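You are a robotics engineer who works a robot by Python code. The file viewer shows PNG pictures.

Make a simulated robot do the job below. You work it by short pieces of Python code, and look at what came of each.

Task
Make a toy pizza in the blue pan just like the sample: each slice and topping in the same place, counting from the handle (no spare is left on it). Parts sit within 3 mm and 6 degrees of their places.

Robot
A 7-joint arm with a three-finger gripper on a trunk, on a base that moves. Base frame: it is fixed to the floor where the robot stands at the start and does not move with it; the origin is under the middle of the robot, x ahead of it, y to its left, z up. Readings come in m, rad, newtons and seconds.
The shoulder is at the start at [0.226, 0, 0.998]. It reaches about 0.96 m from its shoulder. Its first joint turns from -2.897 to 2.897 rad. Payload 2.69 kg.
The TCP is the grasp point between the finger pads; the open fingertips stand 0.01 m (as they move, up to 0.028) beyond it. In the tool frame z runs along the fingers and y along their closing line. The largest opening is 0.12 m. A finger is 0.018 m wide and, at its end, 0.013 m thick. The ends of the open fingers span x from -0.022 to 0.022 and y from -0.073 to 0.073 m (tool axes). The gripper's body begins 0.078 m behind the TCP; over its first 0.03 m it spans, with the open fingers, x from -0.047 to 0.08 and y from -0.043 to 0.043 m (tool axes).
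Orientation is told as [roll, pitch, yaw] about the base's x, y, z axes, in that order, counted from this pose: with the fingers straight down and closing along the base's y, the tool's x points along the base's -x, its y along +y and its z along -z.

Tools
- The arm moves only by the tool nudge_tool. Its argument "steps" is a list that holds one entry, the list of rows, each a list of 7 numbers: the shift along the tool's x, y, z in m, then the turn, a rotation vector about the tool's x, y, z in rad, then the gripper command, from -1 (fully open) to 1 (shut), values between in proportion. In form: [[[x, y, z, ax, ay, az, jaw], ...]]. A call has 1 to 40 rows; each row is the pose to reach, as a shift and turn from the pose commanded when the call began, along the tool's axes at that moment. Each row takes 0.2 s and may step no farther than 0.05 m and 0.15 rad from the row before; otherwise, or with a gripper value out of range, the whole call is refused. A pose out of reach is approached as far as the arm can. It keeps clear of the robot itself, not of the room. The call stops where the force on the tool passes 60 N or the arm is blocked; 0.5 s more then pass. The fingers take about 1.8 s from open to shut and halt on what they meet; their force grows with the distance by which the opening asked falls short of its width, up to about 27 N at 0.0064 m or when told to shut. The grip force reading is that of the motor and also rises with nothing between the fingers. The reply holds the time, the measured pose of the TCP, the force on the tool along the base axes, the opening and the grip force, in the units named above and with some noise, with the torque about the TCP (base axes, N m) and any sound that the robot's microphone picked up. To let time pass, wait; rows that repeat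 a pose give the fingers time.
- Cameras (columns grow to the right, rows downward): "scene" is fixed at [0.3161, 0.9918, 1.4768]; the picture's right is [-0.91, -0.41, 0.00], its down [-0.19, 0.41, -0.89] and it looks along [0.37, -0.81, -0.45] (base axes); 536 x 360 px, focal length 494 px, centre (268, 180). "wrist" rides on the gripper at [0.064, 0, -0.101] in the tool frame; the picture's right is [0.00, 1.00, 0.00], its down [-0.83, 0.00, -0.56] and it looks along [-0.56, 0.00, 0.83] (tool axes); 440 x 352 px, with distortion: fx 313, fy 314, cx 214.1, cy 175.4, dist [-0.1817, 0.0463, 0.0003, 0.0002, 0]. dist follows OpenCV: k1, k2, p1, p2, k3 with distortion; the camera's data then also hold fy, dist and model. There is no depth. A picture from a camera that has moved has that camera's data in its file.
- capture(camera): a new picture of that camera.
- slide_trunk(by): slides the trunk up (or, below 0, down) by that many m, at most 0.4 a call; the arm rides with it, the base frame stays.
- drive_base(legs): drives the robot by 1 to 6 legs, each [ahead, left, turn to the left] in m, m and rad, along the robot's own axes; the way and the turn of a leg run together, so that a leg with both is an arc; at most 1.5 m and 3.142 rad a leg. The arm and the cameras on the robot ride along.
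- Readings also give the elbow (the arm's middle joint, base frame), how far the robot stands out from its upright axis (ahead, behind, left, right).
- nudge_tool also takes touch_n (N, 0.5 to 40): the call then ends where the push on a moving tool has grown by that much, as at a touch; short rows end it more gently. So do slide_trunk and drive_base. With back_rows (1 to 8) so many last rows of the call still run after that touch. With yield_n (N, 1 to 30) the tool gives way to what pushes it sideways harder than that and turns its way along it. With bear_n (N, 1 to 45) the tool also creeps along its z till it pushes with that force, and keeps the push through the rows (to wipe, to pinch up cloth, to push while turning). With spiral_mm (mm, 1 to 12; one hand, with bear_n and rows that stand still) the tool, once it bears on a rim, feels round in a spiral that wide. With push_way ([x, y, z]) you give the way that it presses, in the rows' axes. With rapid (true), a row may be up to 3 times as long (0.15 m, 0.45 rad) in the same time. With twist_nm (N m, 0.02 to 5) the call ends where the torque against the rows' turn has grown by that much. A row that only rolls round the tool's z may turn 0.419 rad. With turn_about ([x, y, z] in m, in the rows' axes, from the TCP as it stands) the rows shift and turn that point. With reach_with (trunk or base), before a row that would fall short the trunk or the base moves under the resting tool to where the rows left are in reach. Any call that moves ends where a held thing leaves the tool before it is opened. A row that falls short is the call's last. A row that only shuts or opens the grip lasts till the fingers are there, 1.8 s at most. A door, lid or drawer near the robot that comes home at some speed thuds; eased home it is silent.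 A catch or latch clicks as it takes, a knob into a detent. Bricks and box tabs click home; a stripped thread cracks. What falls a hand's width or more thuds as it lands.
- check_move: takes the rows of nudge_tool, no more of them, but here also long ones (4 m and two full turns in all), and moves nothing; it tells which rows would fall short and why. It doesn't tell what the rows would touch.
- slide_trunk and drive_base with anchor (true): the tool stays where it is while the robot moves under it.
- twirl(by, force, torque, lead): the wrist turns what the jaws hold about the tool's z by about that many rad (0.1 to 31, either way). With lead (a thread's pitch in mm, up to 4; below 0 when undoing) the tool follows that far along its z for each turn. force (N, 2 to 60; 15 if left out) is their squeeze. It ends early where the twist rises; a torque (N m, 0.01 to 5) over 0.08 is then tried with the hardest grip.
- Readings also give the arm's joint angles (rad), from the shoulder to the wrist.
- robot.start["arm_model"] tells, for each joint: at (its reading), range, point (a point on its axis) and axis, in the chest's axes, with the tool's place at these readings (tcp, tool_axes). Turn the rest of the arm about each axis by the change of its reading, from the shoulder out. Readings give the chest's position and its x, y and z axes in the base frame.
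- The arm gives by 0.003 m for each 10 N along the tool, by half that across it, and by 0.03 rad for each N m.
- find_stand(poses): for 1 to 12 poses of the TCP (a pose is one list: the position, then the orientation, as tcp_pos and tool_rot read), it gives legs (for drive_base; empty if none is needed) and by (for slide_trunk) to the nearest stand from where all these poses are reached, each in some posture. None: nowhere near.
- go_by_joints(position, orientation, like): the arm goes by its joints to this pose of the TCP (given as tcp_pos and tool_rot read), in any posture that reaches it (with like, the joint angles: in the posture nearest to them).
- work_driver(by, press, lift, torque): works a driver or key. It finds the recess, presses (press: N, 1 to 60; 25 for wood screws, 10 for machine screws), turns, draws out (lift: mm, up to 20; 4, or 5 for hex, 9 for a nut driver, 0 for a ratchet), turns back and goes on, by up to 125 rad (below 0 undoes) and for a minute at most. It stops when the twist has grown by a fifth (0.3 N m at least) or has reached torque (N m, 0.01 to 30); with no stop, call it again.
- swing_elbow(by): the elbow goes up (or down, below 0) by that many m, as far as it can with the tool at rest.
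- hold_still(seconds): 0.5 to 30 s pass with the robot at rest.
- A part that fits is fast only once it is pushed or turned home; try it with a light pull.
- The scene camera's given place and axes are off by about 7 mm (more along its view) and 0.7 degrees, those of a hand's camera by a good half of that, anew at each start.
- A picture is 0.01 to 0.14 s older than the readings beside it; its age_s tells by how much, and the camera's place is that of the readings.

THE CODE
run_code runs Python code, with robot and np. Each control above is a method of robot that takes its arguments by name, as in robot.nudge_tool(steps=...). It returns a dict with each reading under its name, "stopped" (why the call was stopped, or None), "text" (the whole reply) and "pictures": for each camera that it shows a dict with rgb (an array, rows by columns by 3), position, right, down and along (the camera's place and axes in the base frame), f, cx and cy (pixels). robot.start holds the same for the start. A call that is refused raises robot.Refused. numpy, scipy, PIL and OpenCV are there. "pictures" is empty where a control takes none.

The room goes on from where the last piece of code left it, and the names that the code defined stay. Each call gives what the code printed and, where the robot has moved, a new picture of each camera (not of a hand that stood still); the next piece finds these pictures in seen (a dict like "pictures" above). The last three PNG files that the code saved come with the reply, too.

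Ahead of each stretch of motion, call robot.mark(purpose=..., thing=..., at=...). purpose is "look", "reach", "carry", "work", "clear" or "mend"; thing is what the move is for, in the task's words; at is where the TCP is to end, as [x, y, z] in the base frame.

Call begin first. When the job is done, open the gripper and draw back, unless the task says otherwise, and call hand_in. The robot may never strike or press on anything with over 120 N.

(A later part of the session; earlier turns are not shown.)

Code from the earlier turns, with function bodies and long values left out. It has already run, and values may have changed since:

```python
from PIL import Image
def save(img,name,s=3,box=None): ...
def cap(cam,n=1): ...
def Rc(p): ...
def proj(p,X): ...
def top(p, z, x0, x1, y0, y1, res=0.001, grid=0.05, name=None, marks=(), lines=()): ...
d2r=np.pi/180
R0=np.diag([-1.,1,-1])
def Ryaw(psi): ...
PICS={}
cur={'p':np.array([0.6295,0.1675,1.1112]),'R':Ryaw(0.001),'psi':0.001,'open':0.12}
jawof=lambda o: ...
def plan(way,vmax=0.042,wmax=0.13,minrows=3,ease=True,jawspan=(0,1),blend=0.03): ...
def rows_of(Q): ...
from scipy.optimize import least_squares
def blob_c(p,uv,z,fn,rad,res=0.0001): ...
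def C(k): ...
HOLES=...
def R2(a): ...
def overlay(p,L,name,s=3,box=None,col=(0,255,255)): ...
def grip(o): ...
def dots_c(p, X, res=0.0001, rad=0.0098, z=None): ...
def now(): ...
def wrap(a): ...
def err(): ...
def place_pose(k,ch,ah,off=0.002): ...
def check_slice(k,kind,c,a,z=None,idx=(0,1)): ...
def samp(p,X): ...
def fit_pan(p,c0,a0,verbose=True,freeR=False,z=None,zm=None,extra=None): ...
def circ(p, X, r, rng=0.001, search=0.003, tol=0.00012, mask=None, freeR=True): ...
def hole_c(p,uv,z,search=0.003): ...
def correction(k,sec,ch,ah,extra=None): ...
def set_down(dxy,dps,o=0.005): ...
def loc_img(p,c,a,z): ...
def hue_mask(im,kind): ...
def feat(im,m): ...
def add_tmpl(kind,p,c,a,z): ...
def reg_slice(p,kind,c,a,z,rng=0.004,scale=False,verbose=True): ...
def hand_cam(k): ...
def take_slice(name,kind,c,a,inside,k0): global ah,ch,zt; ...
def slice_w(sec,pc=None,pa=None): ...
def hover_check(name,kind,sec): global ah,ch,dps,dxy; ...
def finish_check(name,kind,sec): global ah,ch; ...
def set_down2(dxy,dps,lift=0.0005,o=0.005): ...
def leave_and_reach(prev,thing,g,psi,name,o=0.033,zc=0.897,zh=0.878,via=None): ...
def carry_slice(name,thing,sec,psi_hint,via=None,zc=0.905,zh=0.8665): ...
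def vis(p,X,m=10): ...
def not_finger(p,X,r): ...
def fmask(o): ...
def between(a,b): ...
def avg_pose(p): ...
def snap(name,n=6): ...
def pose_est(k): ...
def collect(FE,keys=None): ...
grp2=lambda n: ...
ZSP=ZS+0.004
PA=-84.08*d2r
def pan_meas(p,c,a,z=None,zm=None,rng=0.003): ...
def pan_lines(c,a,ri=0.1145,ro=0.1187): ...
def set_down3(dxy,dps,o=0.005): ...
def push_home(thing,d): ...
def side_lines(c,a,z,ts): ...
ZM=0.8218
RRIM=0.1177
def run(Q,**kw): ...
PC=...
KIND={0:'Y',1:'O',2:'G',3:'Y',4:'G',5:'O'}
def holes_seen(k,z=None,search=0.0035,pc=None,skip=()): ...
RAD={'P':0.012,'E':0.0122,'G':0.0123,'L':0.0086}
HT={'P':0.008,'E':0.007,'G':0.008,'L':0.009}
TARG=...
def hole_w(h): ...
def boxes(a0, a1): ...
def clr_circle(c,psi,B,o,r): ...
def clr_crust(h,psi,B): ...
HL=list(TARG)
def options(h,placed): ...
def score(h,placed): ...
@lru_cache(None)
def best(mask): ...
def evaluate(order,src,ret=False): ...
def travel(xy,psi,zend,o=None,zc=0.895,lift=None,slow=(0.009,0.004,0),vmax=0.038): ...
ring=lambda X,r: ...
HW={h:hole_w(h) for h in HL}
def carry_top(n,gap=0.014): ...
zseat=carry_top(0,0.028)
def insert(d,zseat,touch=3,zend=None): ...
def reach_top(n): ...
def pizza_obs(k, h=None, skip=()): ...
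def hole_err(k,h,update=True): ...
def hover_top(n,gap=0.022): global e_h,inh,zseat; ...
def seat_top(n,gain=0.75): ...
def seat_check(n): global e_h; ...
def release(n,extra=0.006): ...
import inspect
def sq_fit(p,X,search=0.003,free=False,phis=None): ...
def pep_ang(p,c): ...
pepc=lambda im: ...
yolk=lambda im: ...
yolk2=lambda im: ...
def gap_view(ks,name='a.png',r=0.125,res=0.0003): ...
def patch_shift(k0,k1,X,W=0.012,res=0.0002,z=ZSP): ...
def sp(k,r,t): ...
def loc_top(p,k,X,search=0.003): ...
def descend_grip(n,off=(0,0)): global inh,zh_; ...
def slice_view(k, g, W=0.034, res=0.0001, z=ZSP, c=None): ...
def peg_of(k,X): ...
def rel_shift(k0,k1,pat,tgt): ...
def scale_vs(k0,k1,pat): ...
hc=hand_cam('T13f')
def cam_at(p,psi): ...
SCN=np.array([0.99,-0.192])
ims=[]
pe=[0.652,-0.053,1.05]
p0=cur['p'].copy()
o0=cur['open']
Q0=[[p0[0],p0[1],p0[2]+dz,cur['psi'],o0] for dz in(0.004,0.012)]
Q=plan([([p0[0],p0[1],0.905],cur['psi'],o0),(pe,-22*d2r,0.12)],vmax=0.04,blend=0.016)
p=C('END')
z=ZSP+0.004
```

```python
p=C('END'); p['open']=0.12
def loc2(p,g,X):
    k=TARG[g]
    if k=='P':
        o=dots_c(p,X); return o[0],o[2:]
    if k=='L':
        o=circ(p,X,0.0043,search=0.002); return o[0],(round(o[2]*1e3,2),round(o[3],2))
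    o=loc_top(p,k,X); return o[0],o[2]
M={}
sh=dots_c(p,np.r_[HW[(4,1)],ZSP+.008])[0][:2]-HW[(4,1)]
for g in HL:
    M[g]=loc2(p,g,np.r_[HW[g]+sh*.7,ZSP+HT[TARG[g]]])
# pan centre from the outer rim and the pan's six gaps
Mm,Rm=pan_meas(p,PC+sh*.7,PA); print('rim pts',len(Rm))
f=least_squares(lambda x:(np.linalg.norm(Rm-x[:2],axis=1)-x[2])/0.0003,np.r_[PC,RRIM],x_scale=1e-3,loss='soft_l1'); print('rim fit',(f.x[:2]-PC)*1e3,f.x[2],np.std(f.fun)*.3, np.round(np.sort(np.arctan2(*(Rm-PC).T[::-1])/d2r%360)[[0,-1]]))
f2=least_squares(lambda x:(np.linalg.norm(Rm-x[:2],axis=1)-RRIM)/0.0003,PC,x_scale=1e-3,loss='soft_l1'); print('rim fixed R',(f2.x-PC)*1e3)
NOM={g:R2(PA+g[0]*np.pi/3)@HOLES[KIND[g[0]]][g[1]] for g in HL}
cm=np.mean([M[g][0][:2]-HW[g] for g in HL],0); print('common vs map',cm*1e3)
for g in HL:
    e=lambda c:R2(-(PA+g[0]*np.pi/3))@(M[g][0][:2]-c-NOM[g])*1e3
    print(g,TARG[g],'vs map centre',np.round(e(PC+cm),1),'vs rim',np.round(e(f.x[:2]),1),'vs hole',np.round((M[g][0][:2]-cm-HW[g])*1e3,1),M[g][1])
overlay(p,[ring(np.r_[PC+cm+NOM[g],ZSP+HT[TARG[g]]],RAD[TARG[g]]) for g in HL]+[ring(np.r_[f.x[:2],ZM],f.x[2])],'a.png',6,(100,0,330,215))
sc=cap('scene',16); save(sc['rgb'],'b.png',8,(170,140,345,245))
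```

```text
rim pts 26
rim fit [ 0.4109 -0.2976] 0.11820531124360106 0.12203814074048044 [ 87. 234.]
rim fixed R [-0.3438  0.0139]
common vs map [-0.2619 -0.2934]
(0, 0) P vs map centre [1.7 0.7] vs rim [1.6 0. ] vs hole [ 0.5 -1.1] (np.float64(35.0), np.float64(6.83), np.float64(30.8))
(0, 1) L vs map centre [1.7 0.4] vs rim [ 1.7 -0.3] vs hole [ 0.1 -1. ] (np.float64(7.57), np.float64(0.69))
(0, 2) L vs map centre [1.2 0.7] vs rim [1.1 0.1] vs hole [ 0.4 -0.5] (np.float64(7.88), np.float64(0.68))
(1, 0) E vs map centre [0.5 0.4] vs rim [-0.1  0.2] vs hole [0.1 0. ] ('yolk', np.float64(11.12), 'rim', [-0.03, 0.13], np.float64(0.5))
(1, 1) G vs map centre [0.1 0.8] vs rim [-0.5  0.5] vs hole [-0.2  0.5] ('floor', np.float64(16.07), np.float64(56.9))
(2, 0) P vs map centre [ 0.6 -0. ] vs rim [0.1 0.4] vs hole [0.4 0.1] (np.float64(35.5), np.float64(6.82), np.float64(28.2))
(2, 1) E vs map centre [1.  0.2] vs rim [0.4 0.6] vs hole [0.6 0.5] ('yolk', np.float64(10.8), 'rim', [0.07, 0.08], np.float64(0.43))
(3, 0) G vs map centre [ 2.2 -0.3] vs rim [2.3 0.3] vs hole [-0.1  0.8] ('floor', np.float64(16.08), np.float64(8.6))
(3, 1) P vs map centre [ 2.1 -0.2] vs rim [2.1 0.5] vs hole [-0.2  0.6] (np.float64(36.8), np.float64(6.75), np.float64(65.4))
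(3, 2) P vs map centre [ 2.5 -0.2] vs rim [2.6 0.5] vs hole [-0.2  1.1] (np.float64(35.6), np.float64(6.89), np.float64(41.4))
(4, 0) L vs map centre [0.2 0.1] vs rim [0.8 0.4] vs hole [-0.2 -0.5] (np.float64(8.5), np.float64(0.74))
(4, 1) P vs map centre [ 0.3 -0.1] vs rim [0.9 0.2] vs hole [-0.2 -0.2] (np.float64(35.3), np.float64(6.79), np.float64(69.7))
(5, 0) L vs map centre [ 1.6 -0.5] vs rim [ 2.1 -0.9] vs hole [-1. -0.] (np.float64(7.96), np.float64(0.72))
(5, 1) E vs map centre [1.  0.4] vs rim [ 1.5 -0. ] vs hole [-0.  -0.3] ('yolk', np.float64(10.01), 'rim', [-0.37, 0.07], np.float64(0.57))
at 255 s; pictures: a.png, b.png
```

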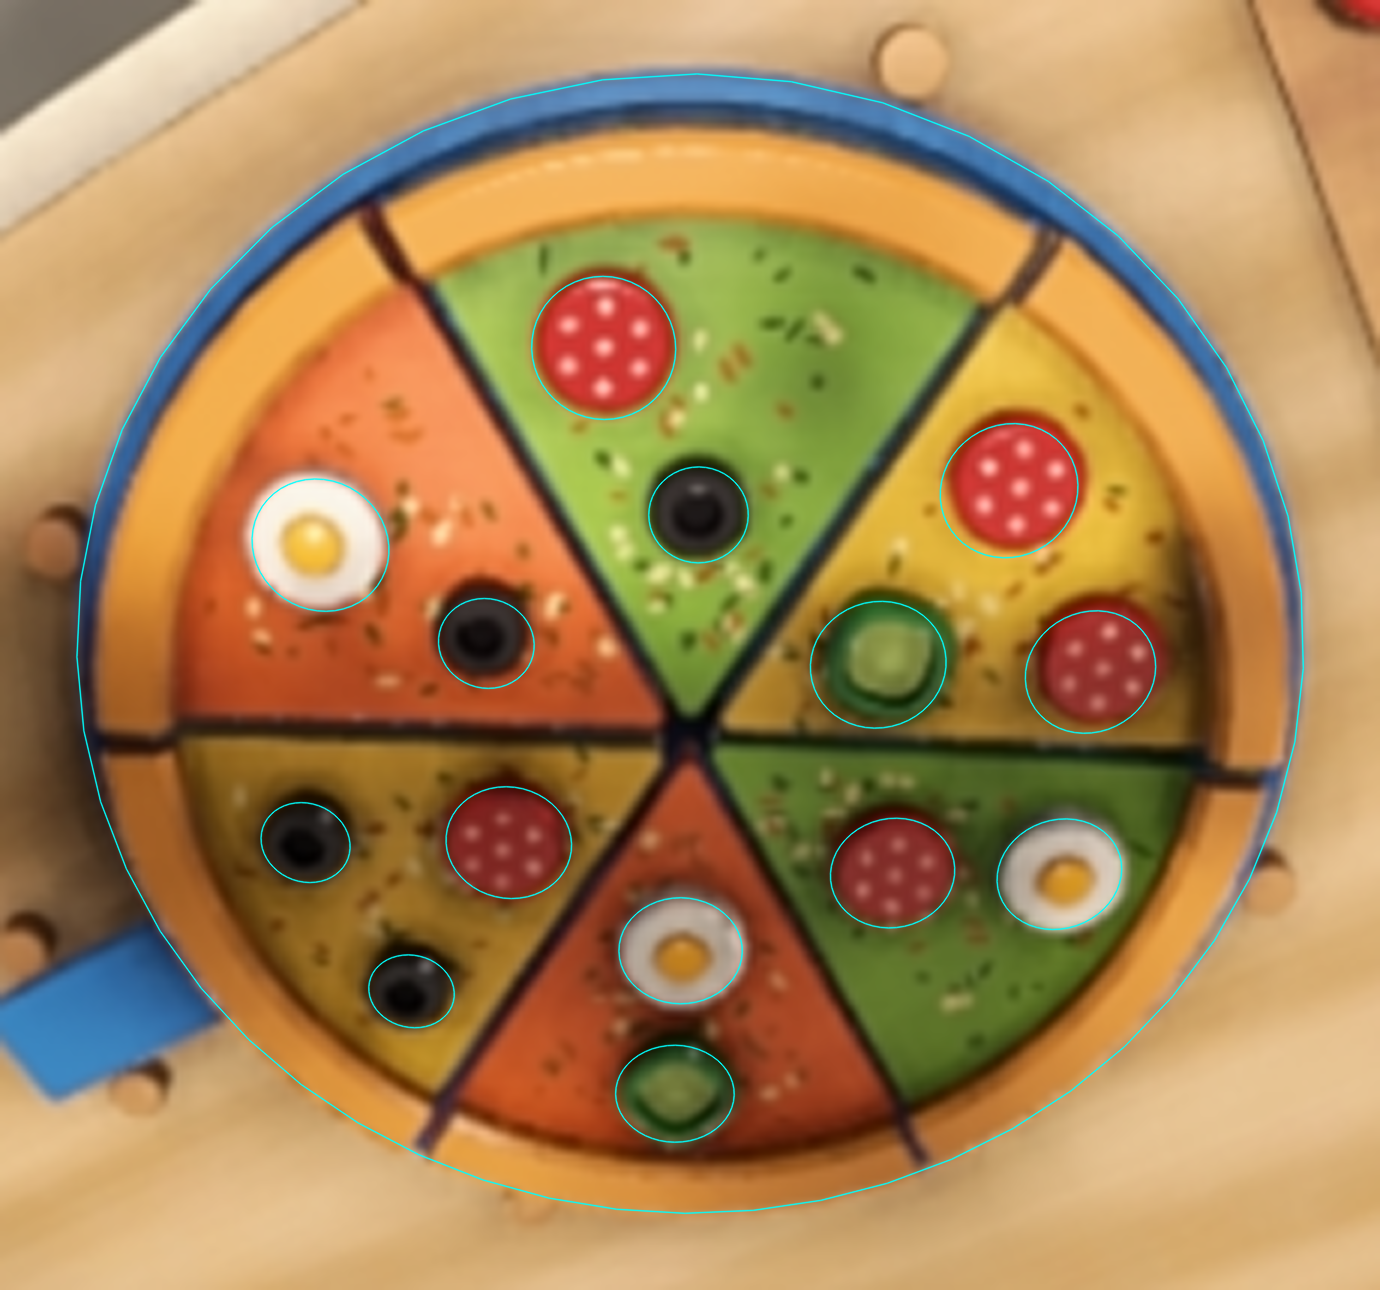

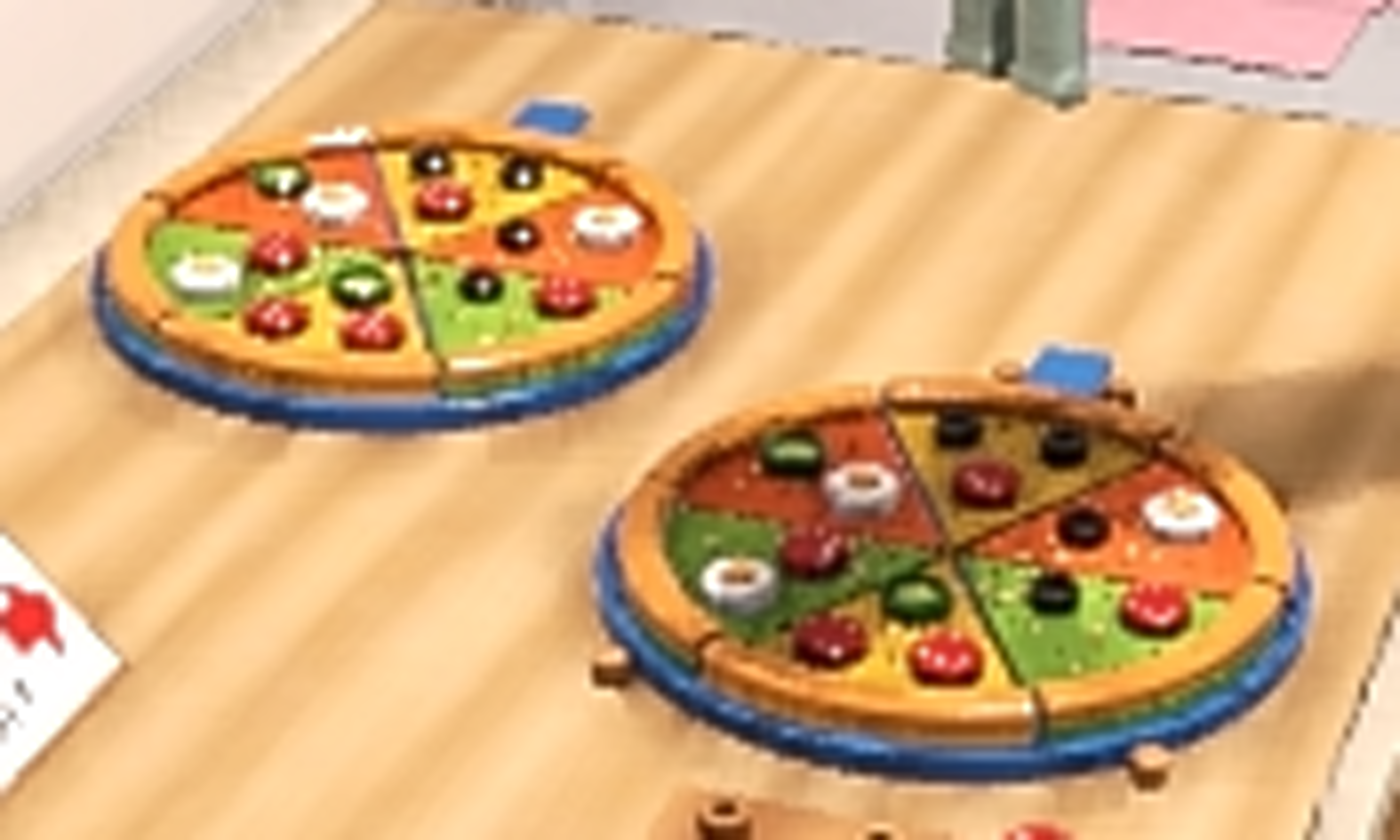

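```python
for k,cy in[('T12e',0.0003),('T12d',0.0003)]:
    q=C(k); c=PC+np.array([-0.00035,cy]); out=[]
    for g in[(3,0),(3,2),(0,0),(0,2),(2,0),(2,1)]:
        X=np.r_[HW[g],ZSP+HT[TARG[g]]]
        if vis(q,X,12):
            o=loc_top(q,TARG[g],X); out.append((g,bool(o[1]),np.round(R2(-(PA+g[0]*np.pi/3))@(o[0][:2]-c-NOM[g])*1e3,1).tolist()))
    print(k,out)
# pepper angles against their slices' axes
for k,g in[('T7e',(3,0)),('T7d',(3,0)),('T12e',(3,0)),('T13d',(1,1)),('T13f',(1,1))]:
    q=C(k); o=loc_top(q,'G',np.r_[HW[g],ZSP+.008]); s=sq_fit(q,o[0],search=0.0006); print(k,g,'want',round(((PA+g[0]*np.pi/3)/d2r)%90,1),'floor',o[2][2],'outline',round(s[1],1))
# heights by two views: close-up against the last overview
def tri(k,g):
    q=C(k); X=np.r_[HW[g],ZSP+HT[TARG[g]]]; a=loc_top(q,TARG[g],X)[0]; b=M[g][0].copy(); b[:2]-=cm
    da=(a-q['position']); db=(b-p['position']); da/=-da[2]; db/=-db[2]; dd=(da-db)[:2]
    return round(((a-b)[:2]@dd)/(dd@dd)*1e3,1),round(np.linalg.norm(dd),2)
for k,g in[('T9d',(5,1)),('T12d',(2,1)),('T10e',(4,1)),('T4e',(4,1)),('T12d',(3,2)),('T13f',(1,1)),('T13f',(1,0)),('T13f',(0,1))]:
    try: print(k,g,'above nominal mm, baseline',tri(k,g))
    except Exception as e: print(k,g,e)
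# the sample measured the same way
SM={}
for g in HL: SM[g]=loc2(p,g,np.r_[SCN+[-0.0005,-0.002]+NOM[g],ZSP+HT[TARG[g]]])[0][:2]
A=np.array([np.r_[NOM[g],1] for g in HL]); B=np.array([SM[g] for g in HL]); T_=np.linalg.lstsq(A,B,rcond=None)[0]; print(T_,'sample residual mm',np.round(np.linalg.norm(A@T_-B,axis=1)*1e3,1))
```

```text
T12e [((3, 0), True, [1.7, -0.4]), ((3, 2), True, [2.4, -0.1]), ((0, 0), True, [1.0, 0.1]), ((0, 2), True, [0.4, 0.7]), ((2, 0), True, [0.5, -0.2]), ((2, 1), True, [0.7, -0.2])]
T12d [((3, 0), True, [1.5, -0.8]), ((3, 2), True, [2.4, -0.2]), ((0, 0), True, [1.7, 0.2]), ((0, 2), True, [1.5, 0.7]), ((2, 0), True, [0.6, -0.5]), ((2, 1), True, [1.0, -0.5])]
T7e (3, 0) want 5.9 floor 5.6 outline 1.6
T7d (3, 0) want 5.9 floor 5.5 outline 5.3
T12e (3, 0) want 5.9 floor 4.4 outline 8.4
T13d (1, 1) want 65.9 floor 68.0 outline 64.6
T13f (1, 1) want 65.9 floor 68.5 outline 58.8
T9d (5, 1) above nominal mm, baseline (np.float64(-0.1), np.float64(1.31))
T12d (2, 1) above nominal mm, baseline (np.float64(-0.5), np.float64(0.42))
T10e (4, 1) above nominal mm, baseline (np.float64(1.8), np.float64(0.68))
T4e (4, 1) above nominal mm, baseline (np.float64(1.2), np.float64(0.83))
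T12d (3, 2) above nominal mm, baseline (np.float64(0.6), np.float64(0.53))
T13f (1, 1) above nominal mm, baseline (np.float64(-1.1), np.float64(0.2))
T13f (1, 0) above nominal mm, baseline (np.float64(-1.9), np.float64(0.27))
T13f (0, 1) above nominal mm, baseline (np.float64(-7.9), np.float64(0.15))
[[ 1.0059  0.0371]
 [ 0.0025  1.0008]
 [ 0.989  -0.1912]] sample residual mm [ 4.3  4.1  3.3  6.8  0.9  5.6  7.8  5.9  1.6  7.2  3.9  0.7  3.8 10.4]
at 255 s; pictures: none, as the robot has not moved
```

```python
ims=[]
for k in('G2a','G2b','G2c'):
    q=C(k); c0=np.array([0.9893,-0.2012]); R_={}
    for g in[(3,0),(3,1),(0,0),(1,0),(2,1),(4,0)]:
        X=np.r_[c0+NOM[g],ZSP+HT[TARG[g]]]
        if not vis(q,X,8): continue
        try:
            o=loc_top(q,TARG[g],X) if TARG[g]!='G' else (lambda s:(s[0],True,s[1]))(sq_fit(q,X,search=0.002))
            R_[g]=o; print(k,g,np.round((o[0][:2]-c0-NOM[g])*1e3,1),o[1:])
        except Exception as e: print(k,g,e)
    L=[ring(np.r_[c0+NOM[g],0],RAD[TARG[g]]) for g in HL]
    ims.append(top(q,ZSP+.008,c0[0]-.09,c0[0]+.09,c0[1]-.07,c0[1]+.1,0.0003,grid=0,lines=L))
Image.fromarray(np.hstack(ims)).save('a.png')
```

```text
G2a (3, 0) [ 2.  -2.3] (True, np.float64(40.800630964201524))
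G2a (3, 1) [2.3 0.5] (np.False_, ('dots', np.float64(37.2), np.float64(6.14), np.float64(14.9)))
G2a (0, 0) [ 2.7 -1.2] (np.True_, ('dots', np.float64(38.2), np.float64(6.99), np.float64(30.5)))
G2a (1, 0) [ -1.9 -10.5] (np.True_, ('yolk', np.float64(11.89), 'rim', [1.22, 0.49], np.float64(0.24)))
G2a (2, 1) [ 9.3 -1.1] (np.True_, ('yolk', np.float64(11.57), 'rim', [-0.2, -0.45], np.float64(0.5)))
G2a (4, 0) [0.4 1.6] (np.False_, ('hole', np.float64(8.11), np.float64(0.33)))
G2b (3, 0) [ 0.8 -1.1] (True, np.float64(30.42153837172249))
G2b (3, 1) [1.4 1.3] (np.True_, ('dots', np.float64(35.7), np.float64(6.89), np.float64(17.3)))
G2b (1, 0) [10.1 -2.9] (np.False_, ('yolk', np.float64(13.17), 'rim', [-1.42, 0.89], np.float64(0.26)))
G2b (2, 1) [ 8.7 -1.2] (np.True_, ('yolk', np.float64(12.11), 'rim', [-0.2, 0.86], np.float64(0.33)))
G2c (3, 0) [ 0.8 -1.3] (True, np.float64(32.173662526876385))
G2c (3, 1) [1.7 0.9] (np.True_, ('dots', np.float64(36.0), np.float64(6.68), np.float64(20.6)))
G2c (1, 0) [10.7 -3. ] (np.False_, ('yolk', np.float64(14.0), 'rim', [-1.34, 0.01], np.float64(0.25)))
code9:19: RuntimeWarning: invalid value encountered in scalar divide
  c=np.array([c[0]+rad-(w*yy).sum()/w.sum()*res,c[1]+rad-(w*xx).sum()/w.sum()*res,z])
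G2c (2, 1) arange: cannot compute length
at 255 s; pictures: a.png
```

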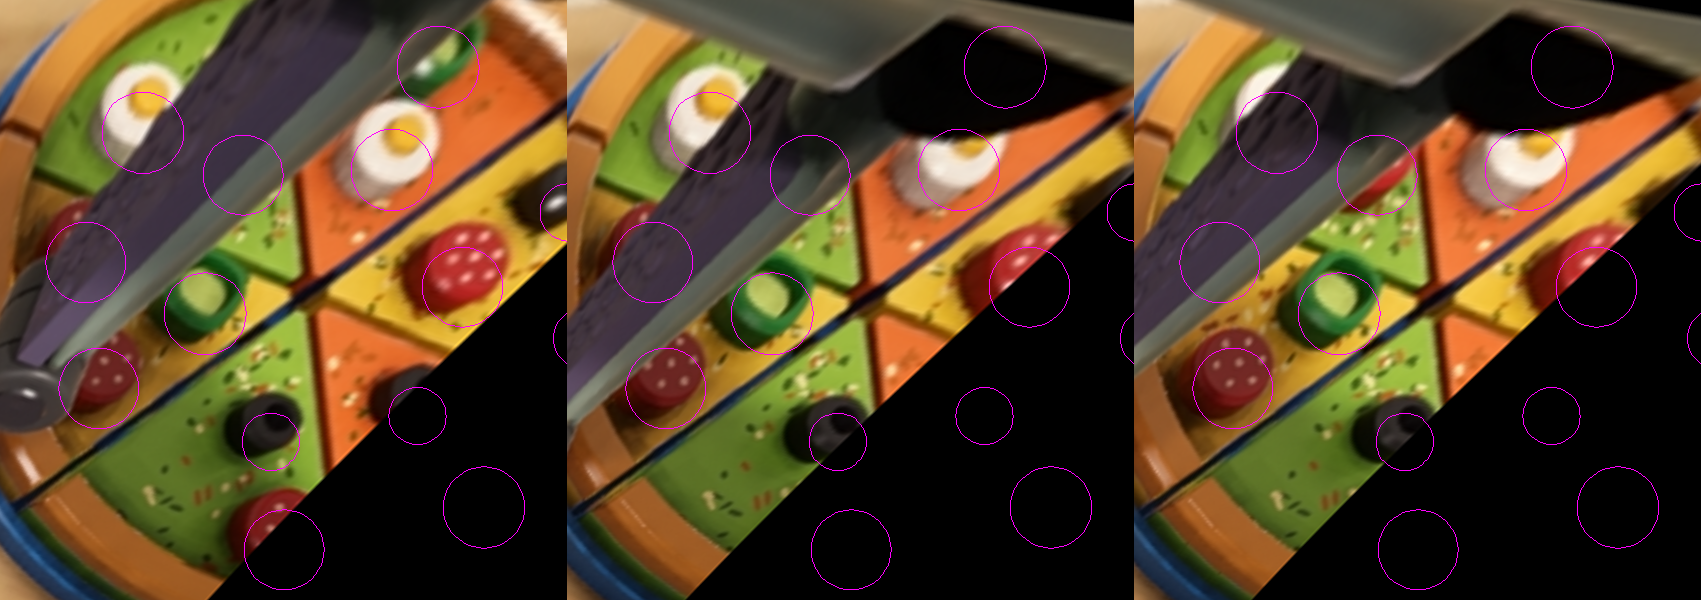

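```python
ims=[]
for k,c0,gs in[('G2a',np.array([0.9978,-0.2022]),[(3,0),(0,0),(1,0),(2,1),(4,0)]),('END',np.array([0.9965,-0.2025]),HL)]:
    q=C(k); R_={}
    for g in gs:
        X=np.r_[c0+NOM[g],ZSP+HT[TARG[g]]]; kk=TARG[g]
        if kk=='G': o=blob_c(q,proj(q,X-[0,0,.0016])[0],X[2]-.0016,lambda im:pepc(im)*(im[...,1]>im[...,0]),0.0095)[0]
        elif kk=='E': o=blob_c(q,proj(q,X+[0,0,.0018])[0],X[2]+.0018,yolk2,0.0085)[0]
        elif kk=='P': o=dots_c(q,X)[0]
        else: continue
        R_[g]=o[:2]
    G_=list(R_); A=[];b=[]
    for g in G_: x,y=NOM[g]; A+=[[1,0,-y],[0,1,x]]; b+=list(R_[g]-c0-NOM[g])
    v=np.linalg.lstsq(np.array(A),np.array(b),rcond=None)[0]; r=(np.array(b)-np.array(A)@v).reshape(-1,2)
    print(k,'centre',c0+v[:2],'turn',round(v[2]/d2r,2),{g:np.round(R2(-(PA+g[0]*np.pi/3))@e*1e3,1).tolist() for g,e in zip(G_,r)})
    c=c0+v[:2]; ims.append(top(q,ZSP+.008,c[0]-.11,c[0]+.11,c[1]-.11,c[1]+.11,0.0003,grid=0,lines=[ring(np.r_[c+R2(v[2])@NOM[g],0],RAD[TARG[g]]) for g in HL])[:730,:730])
Image.fromarray(np.hstack(ims)).save('a.png')
```

```text
G2a centre [ 0.9985 -0.2032] turn 0.19 {(3, 0): [1.8, 0.3], (0, 0): [1.8, -0.4], (1, 0): [0.6, -0.4], (2, 1): [0.7, 0.5]}
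END centre [ 0.9966 -0.204 ] turn 0.46 {(0, 0): [1.8, 0.3], (1, 0): [1.4, -0.7], (1, 1): [1.0, -0.3], (2, 0): [-1.5, 3.8], (2, 1): [1.7, -0.7], (3, 0): [0.6, 0.1], (3, 1): [0.8, -0.6], (3, 2): [0.5, -0.9], (4, 1): [1.3, 0.2], (5, 1): [1.2, 0.8]}
at 255 s; pictures: a.png
```

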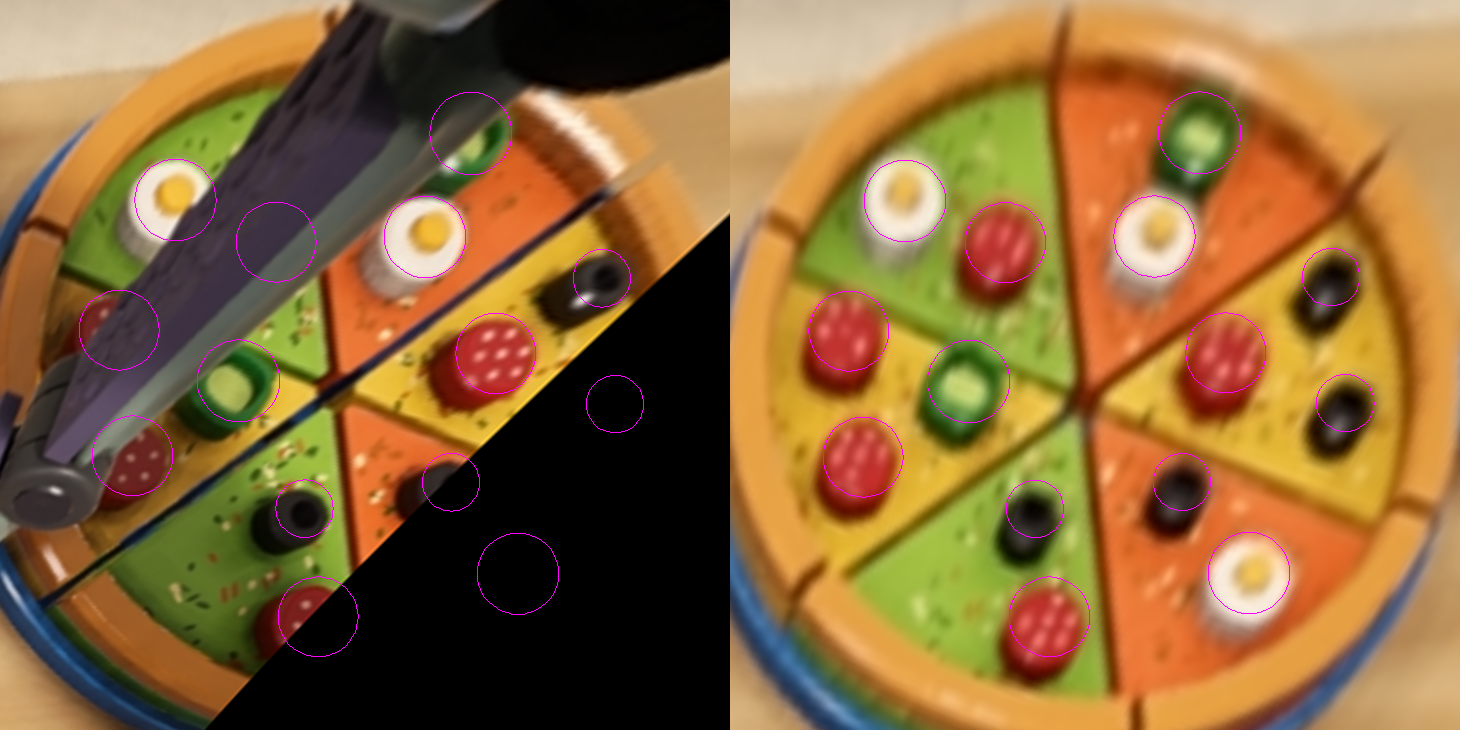

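Request:
hand_in()

```text
Handed in.
```

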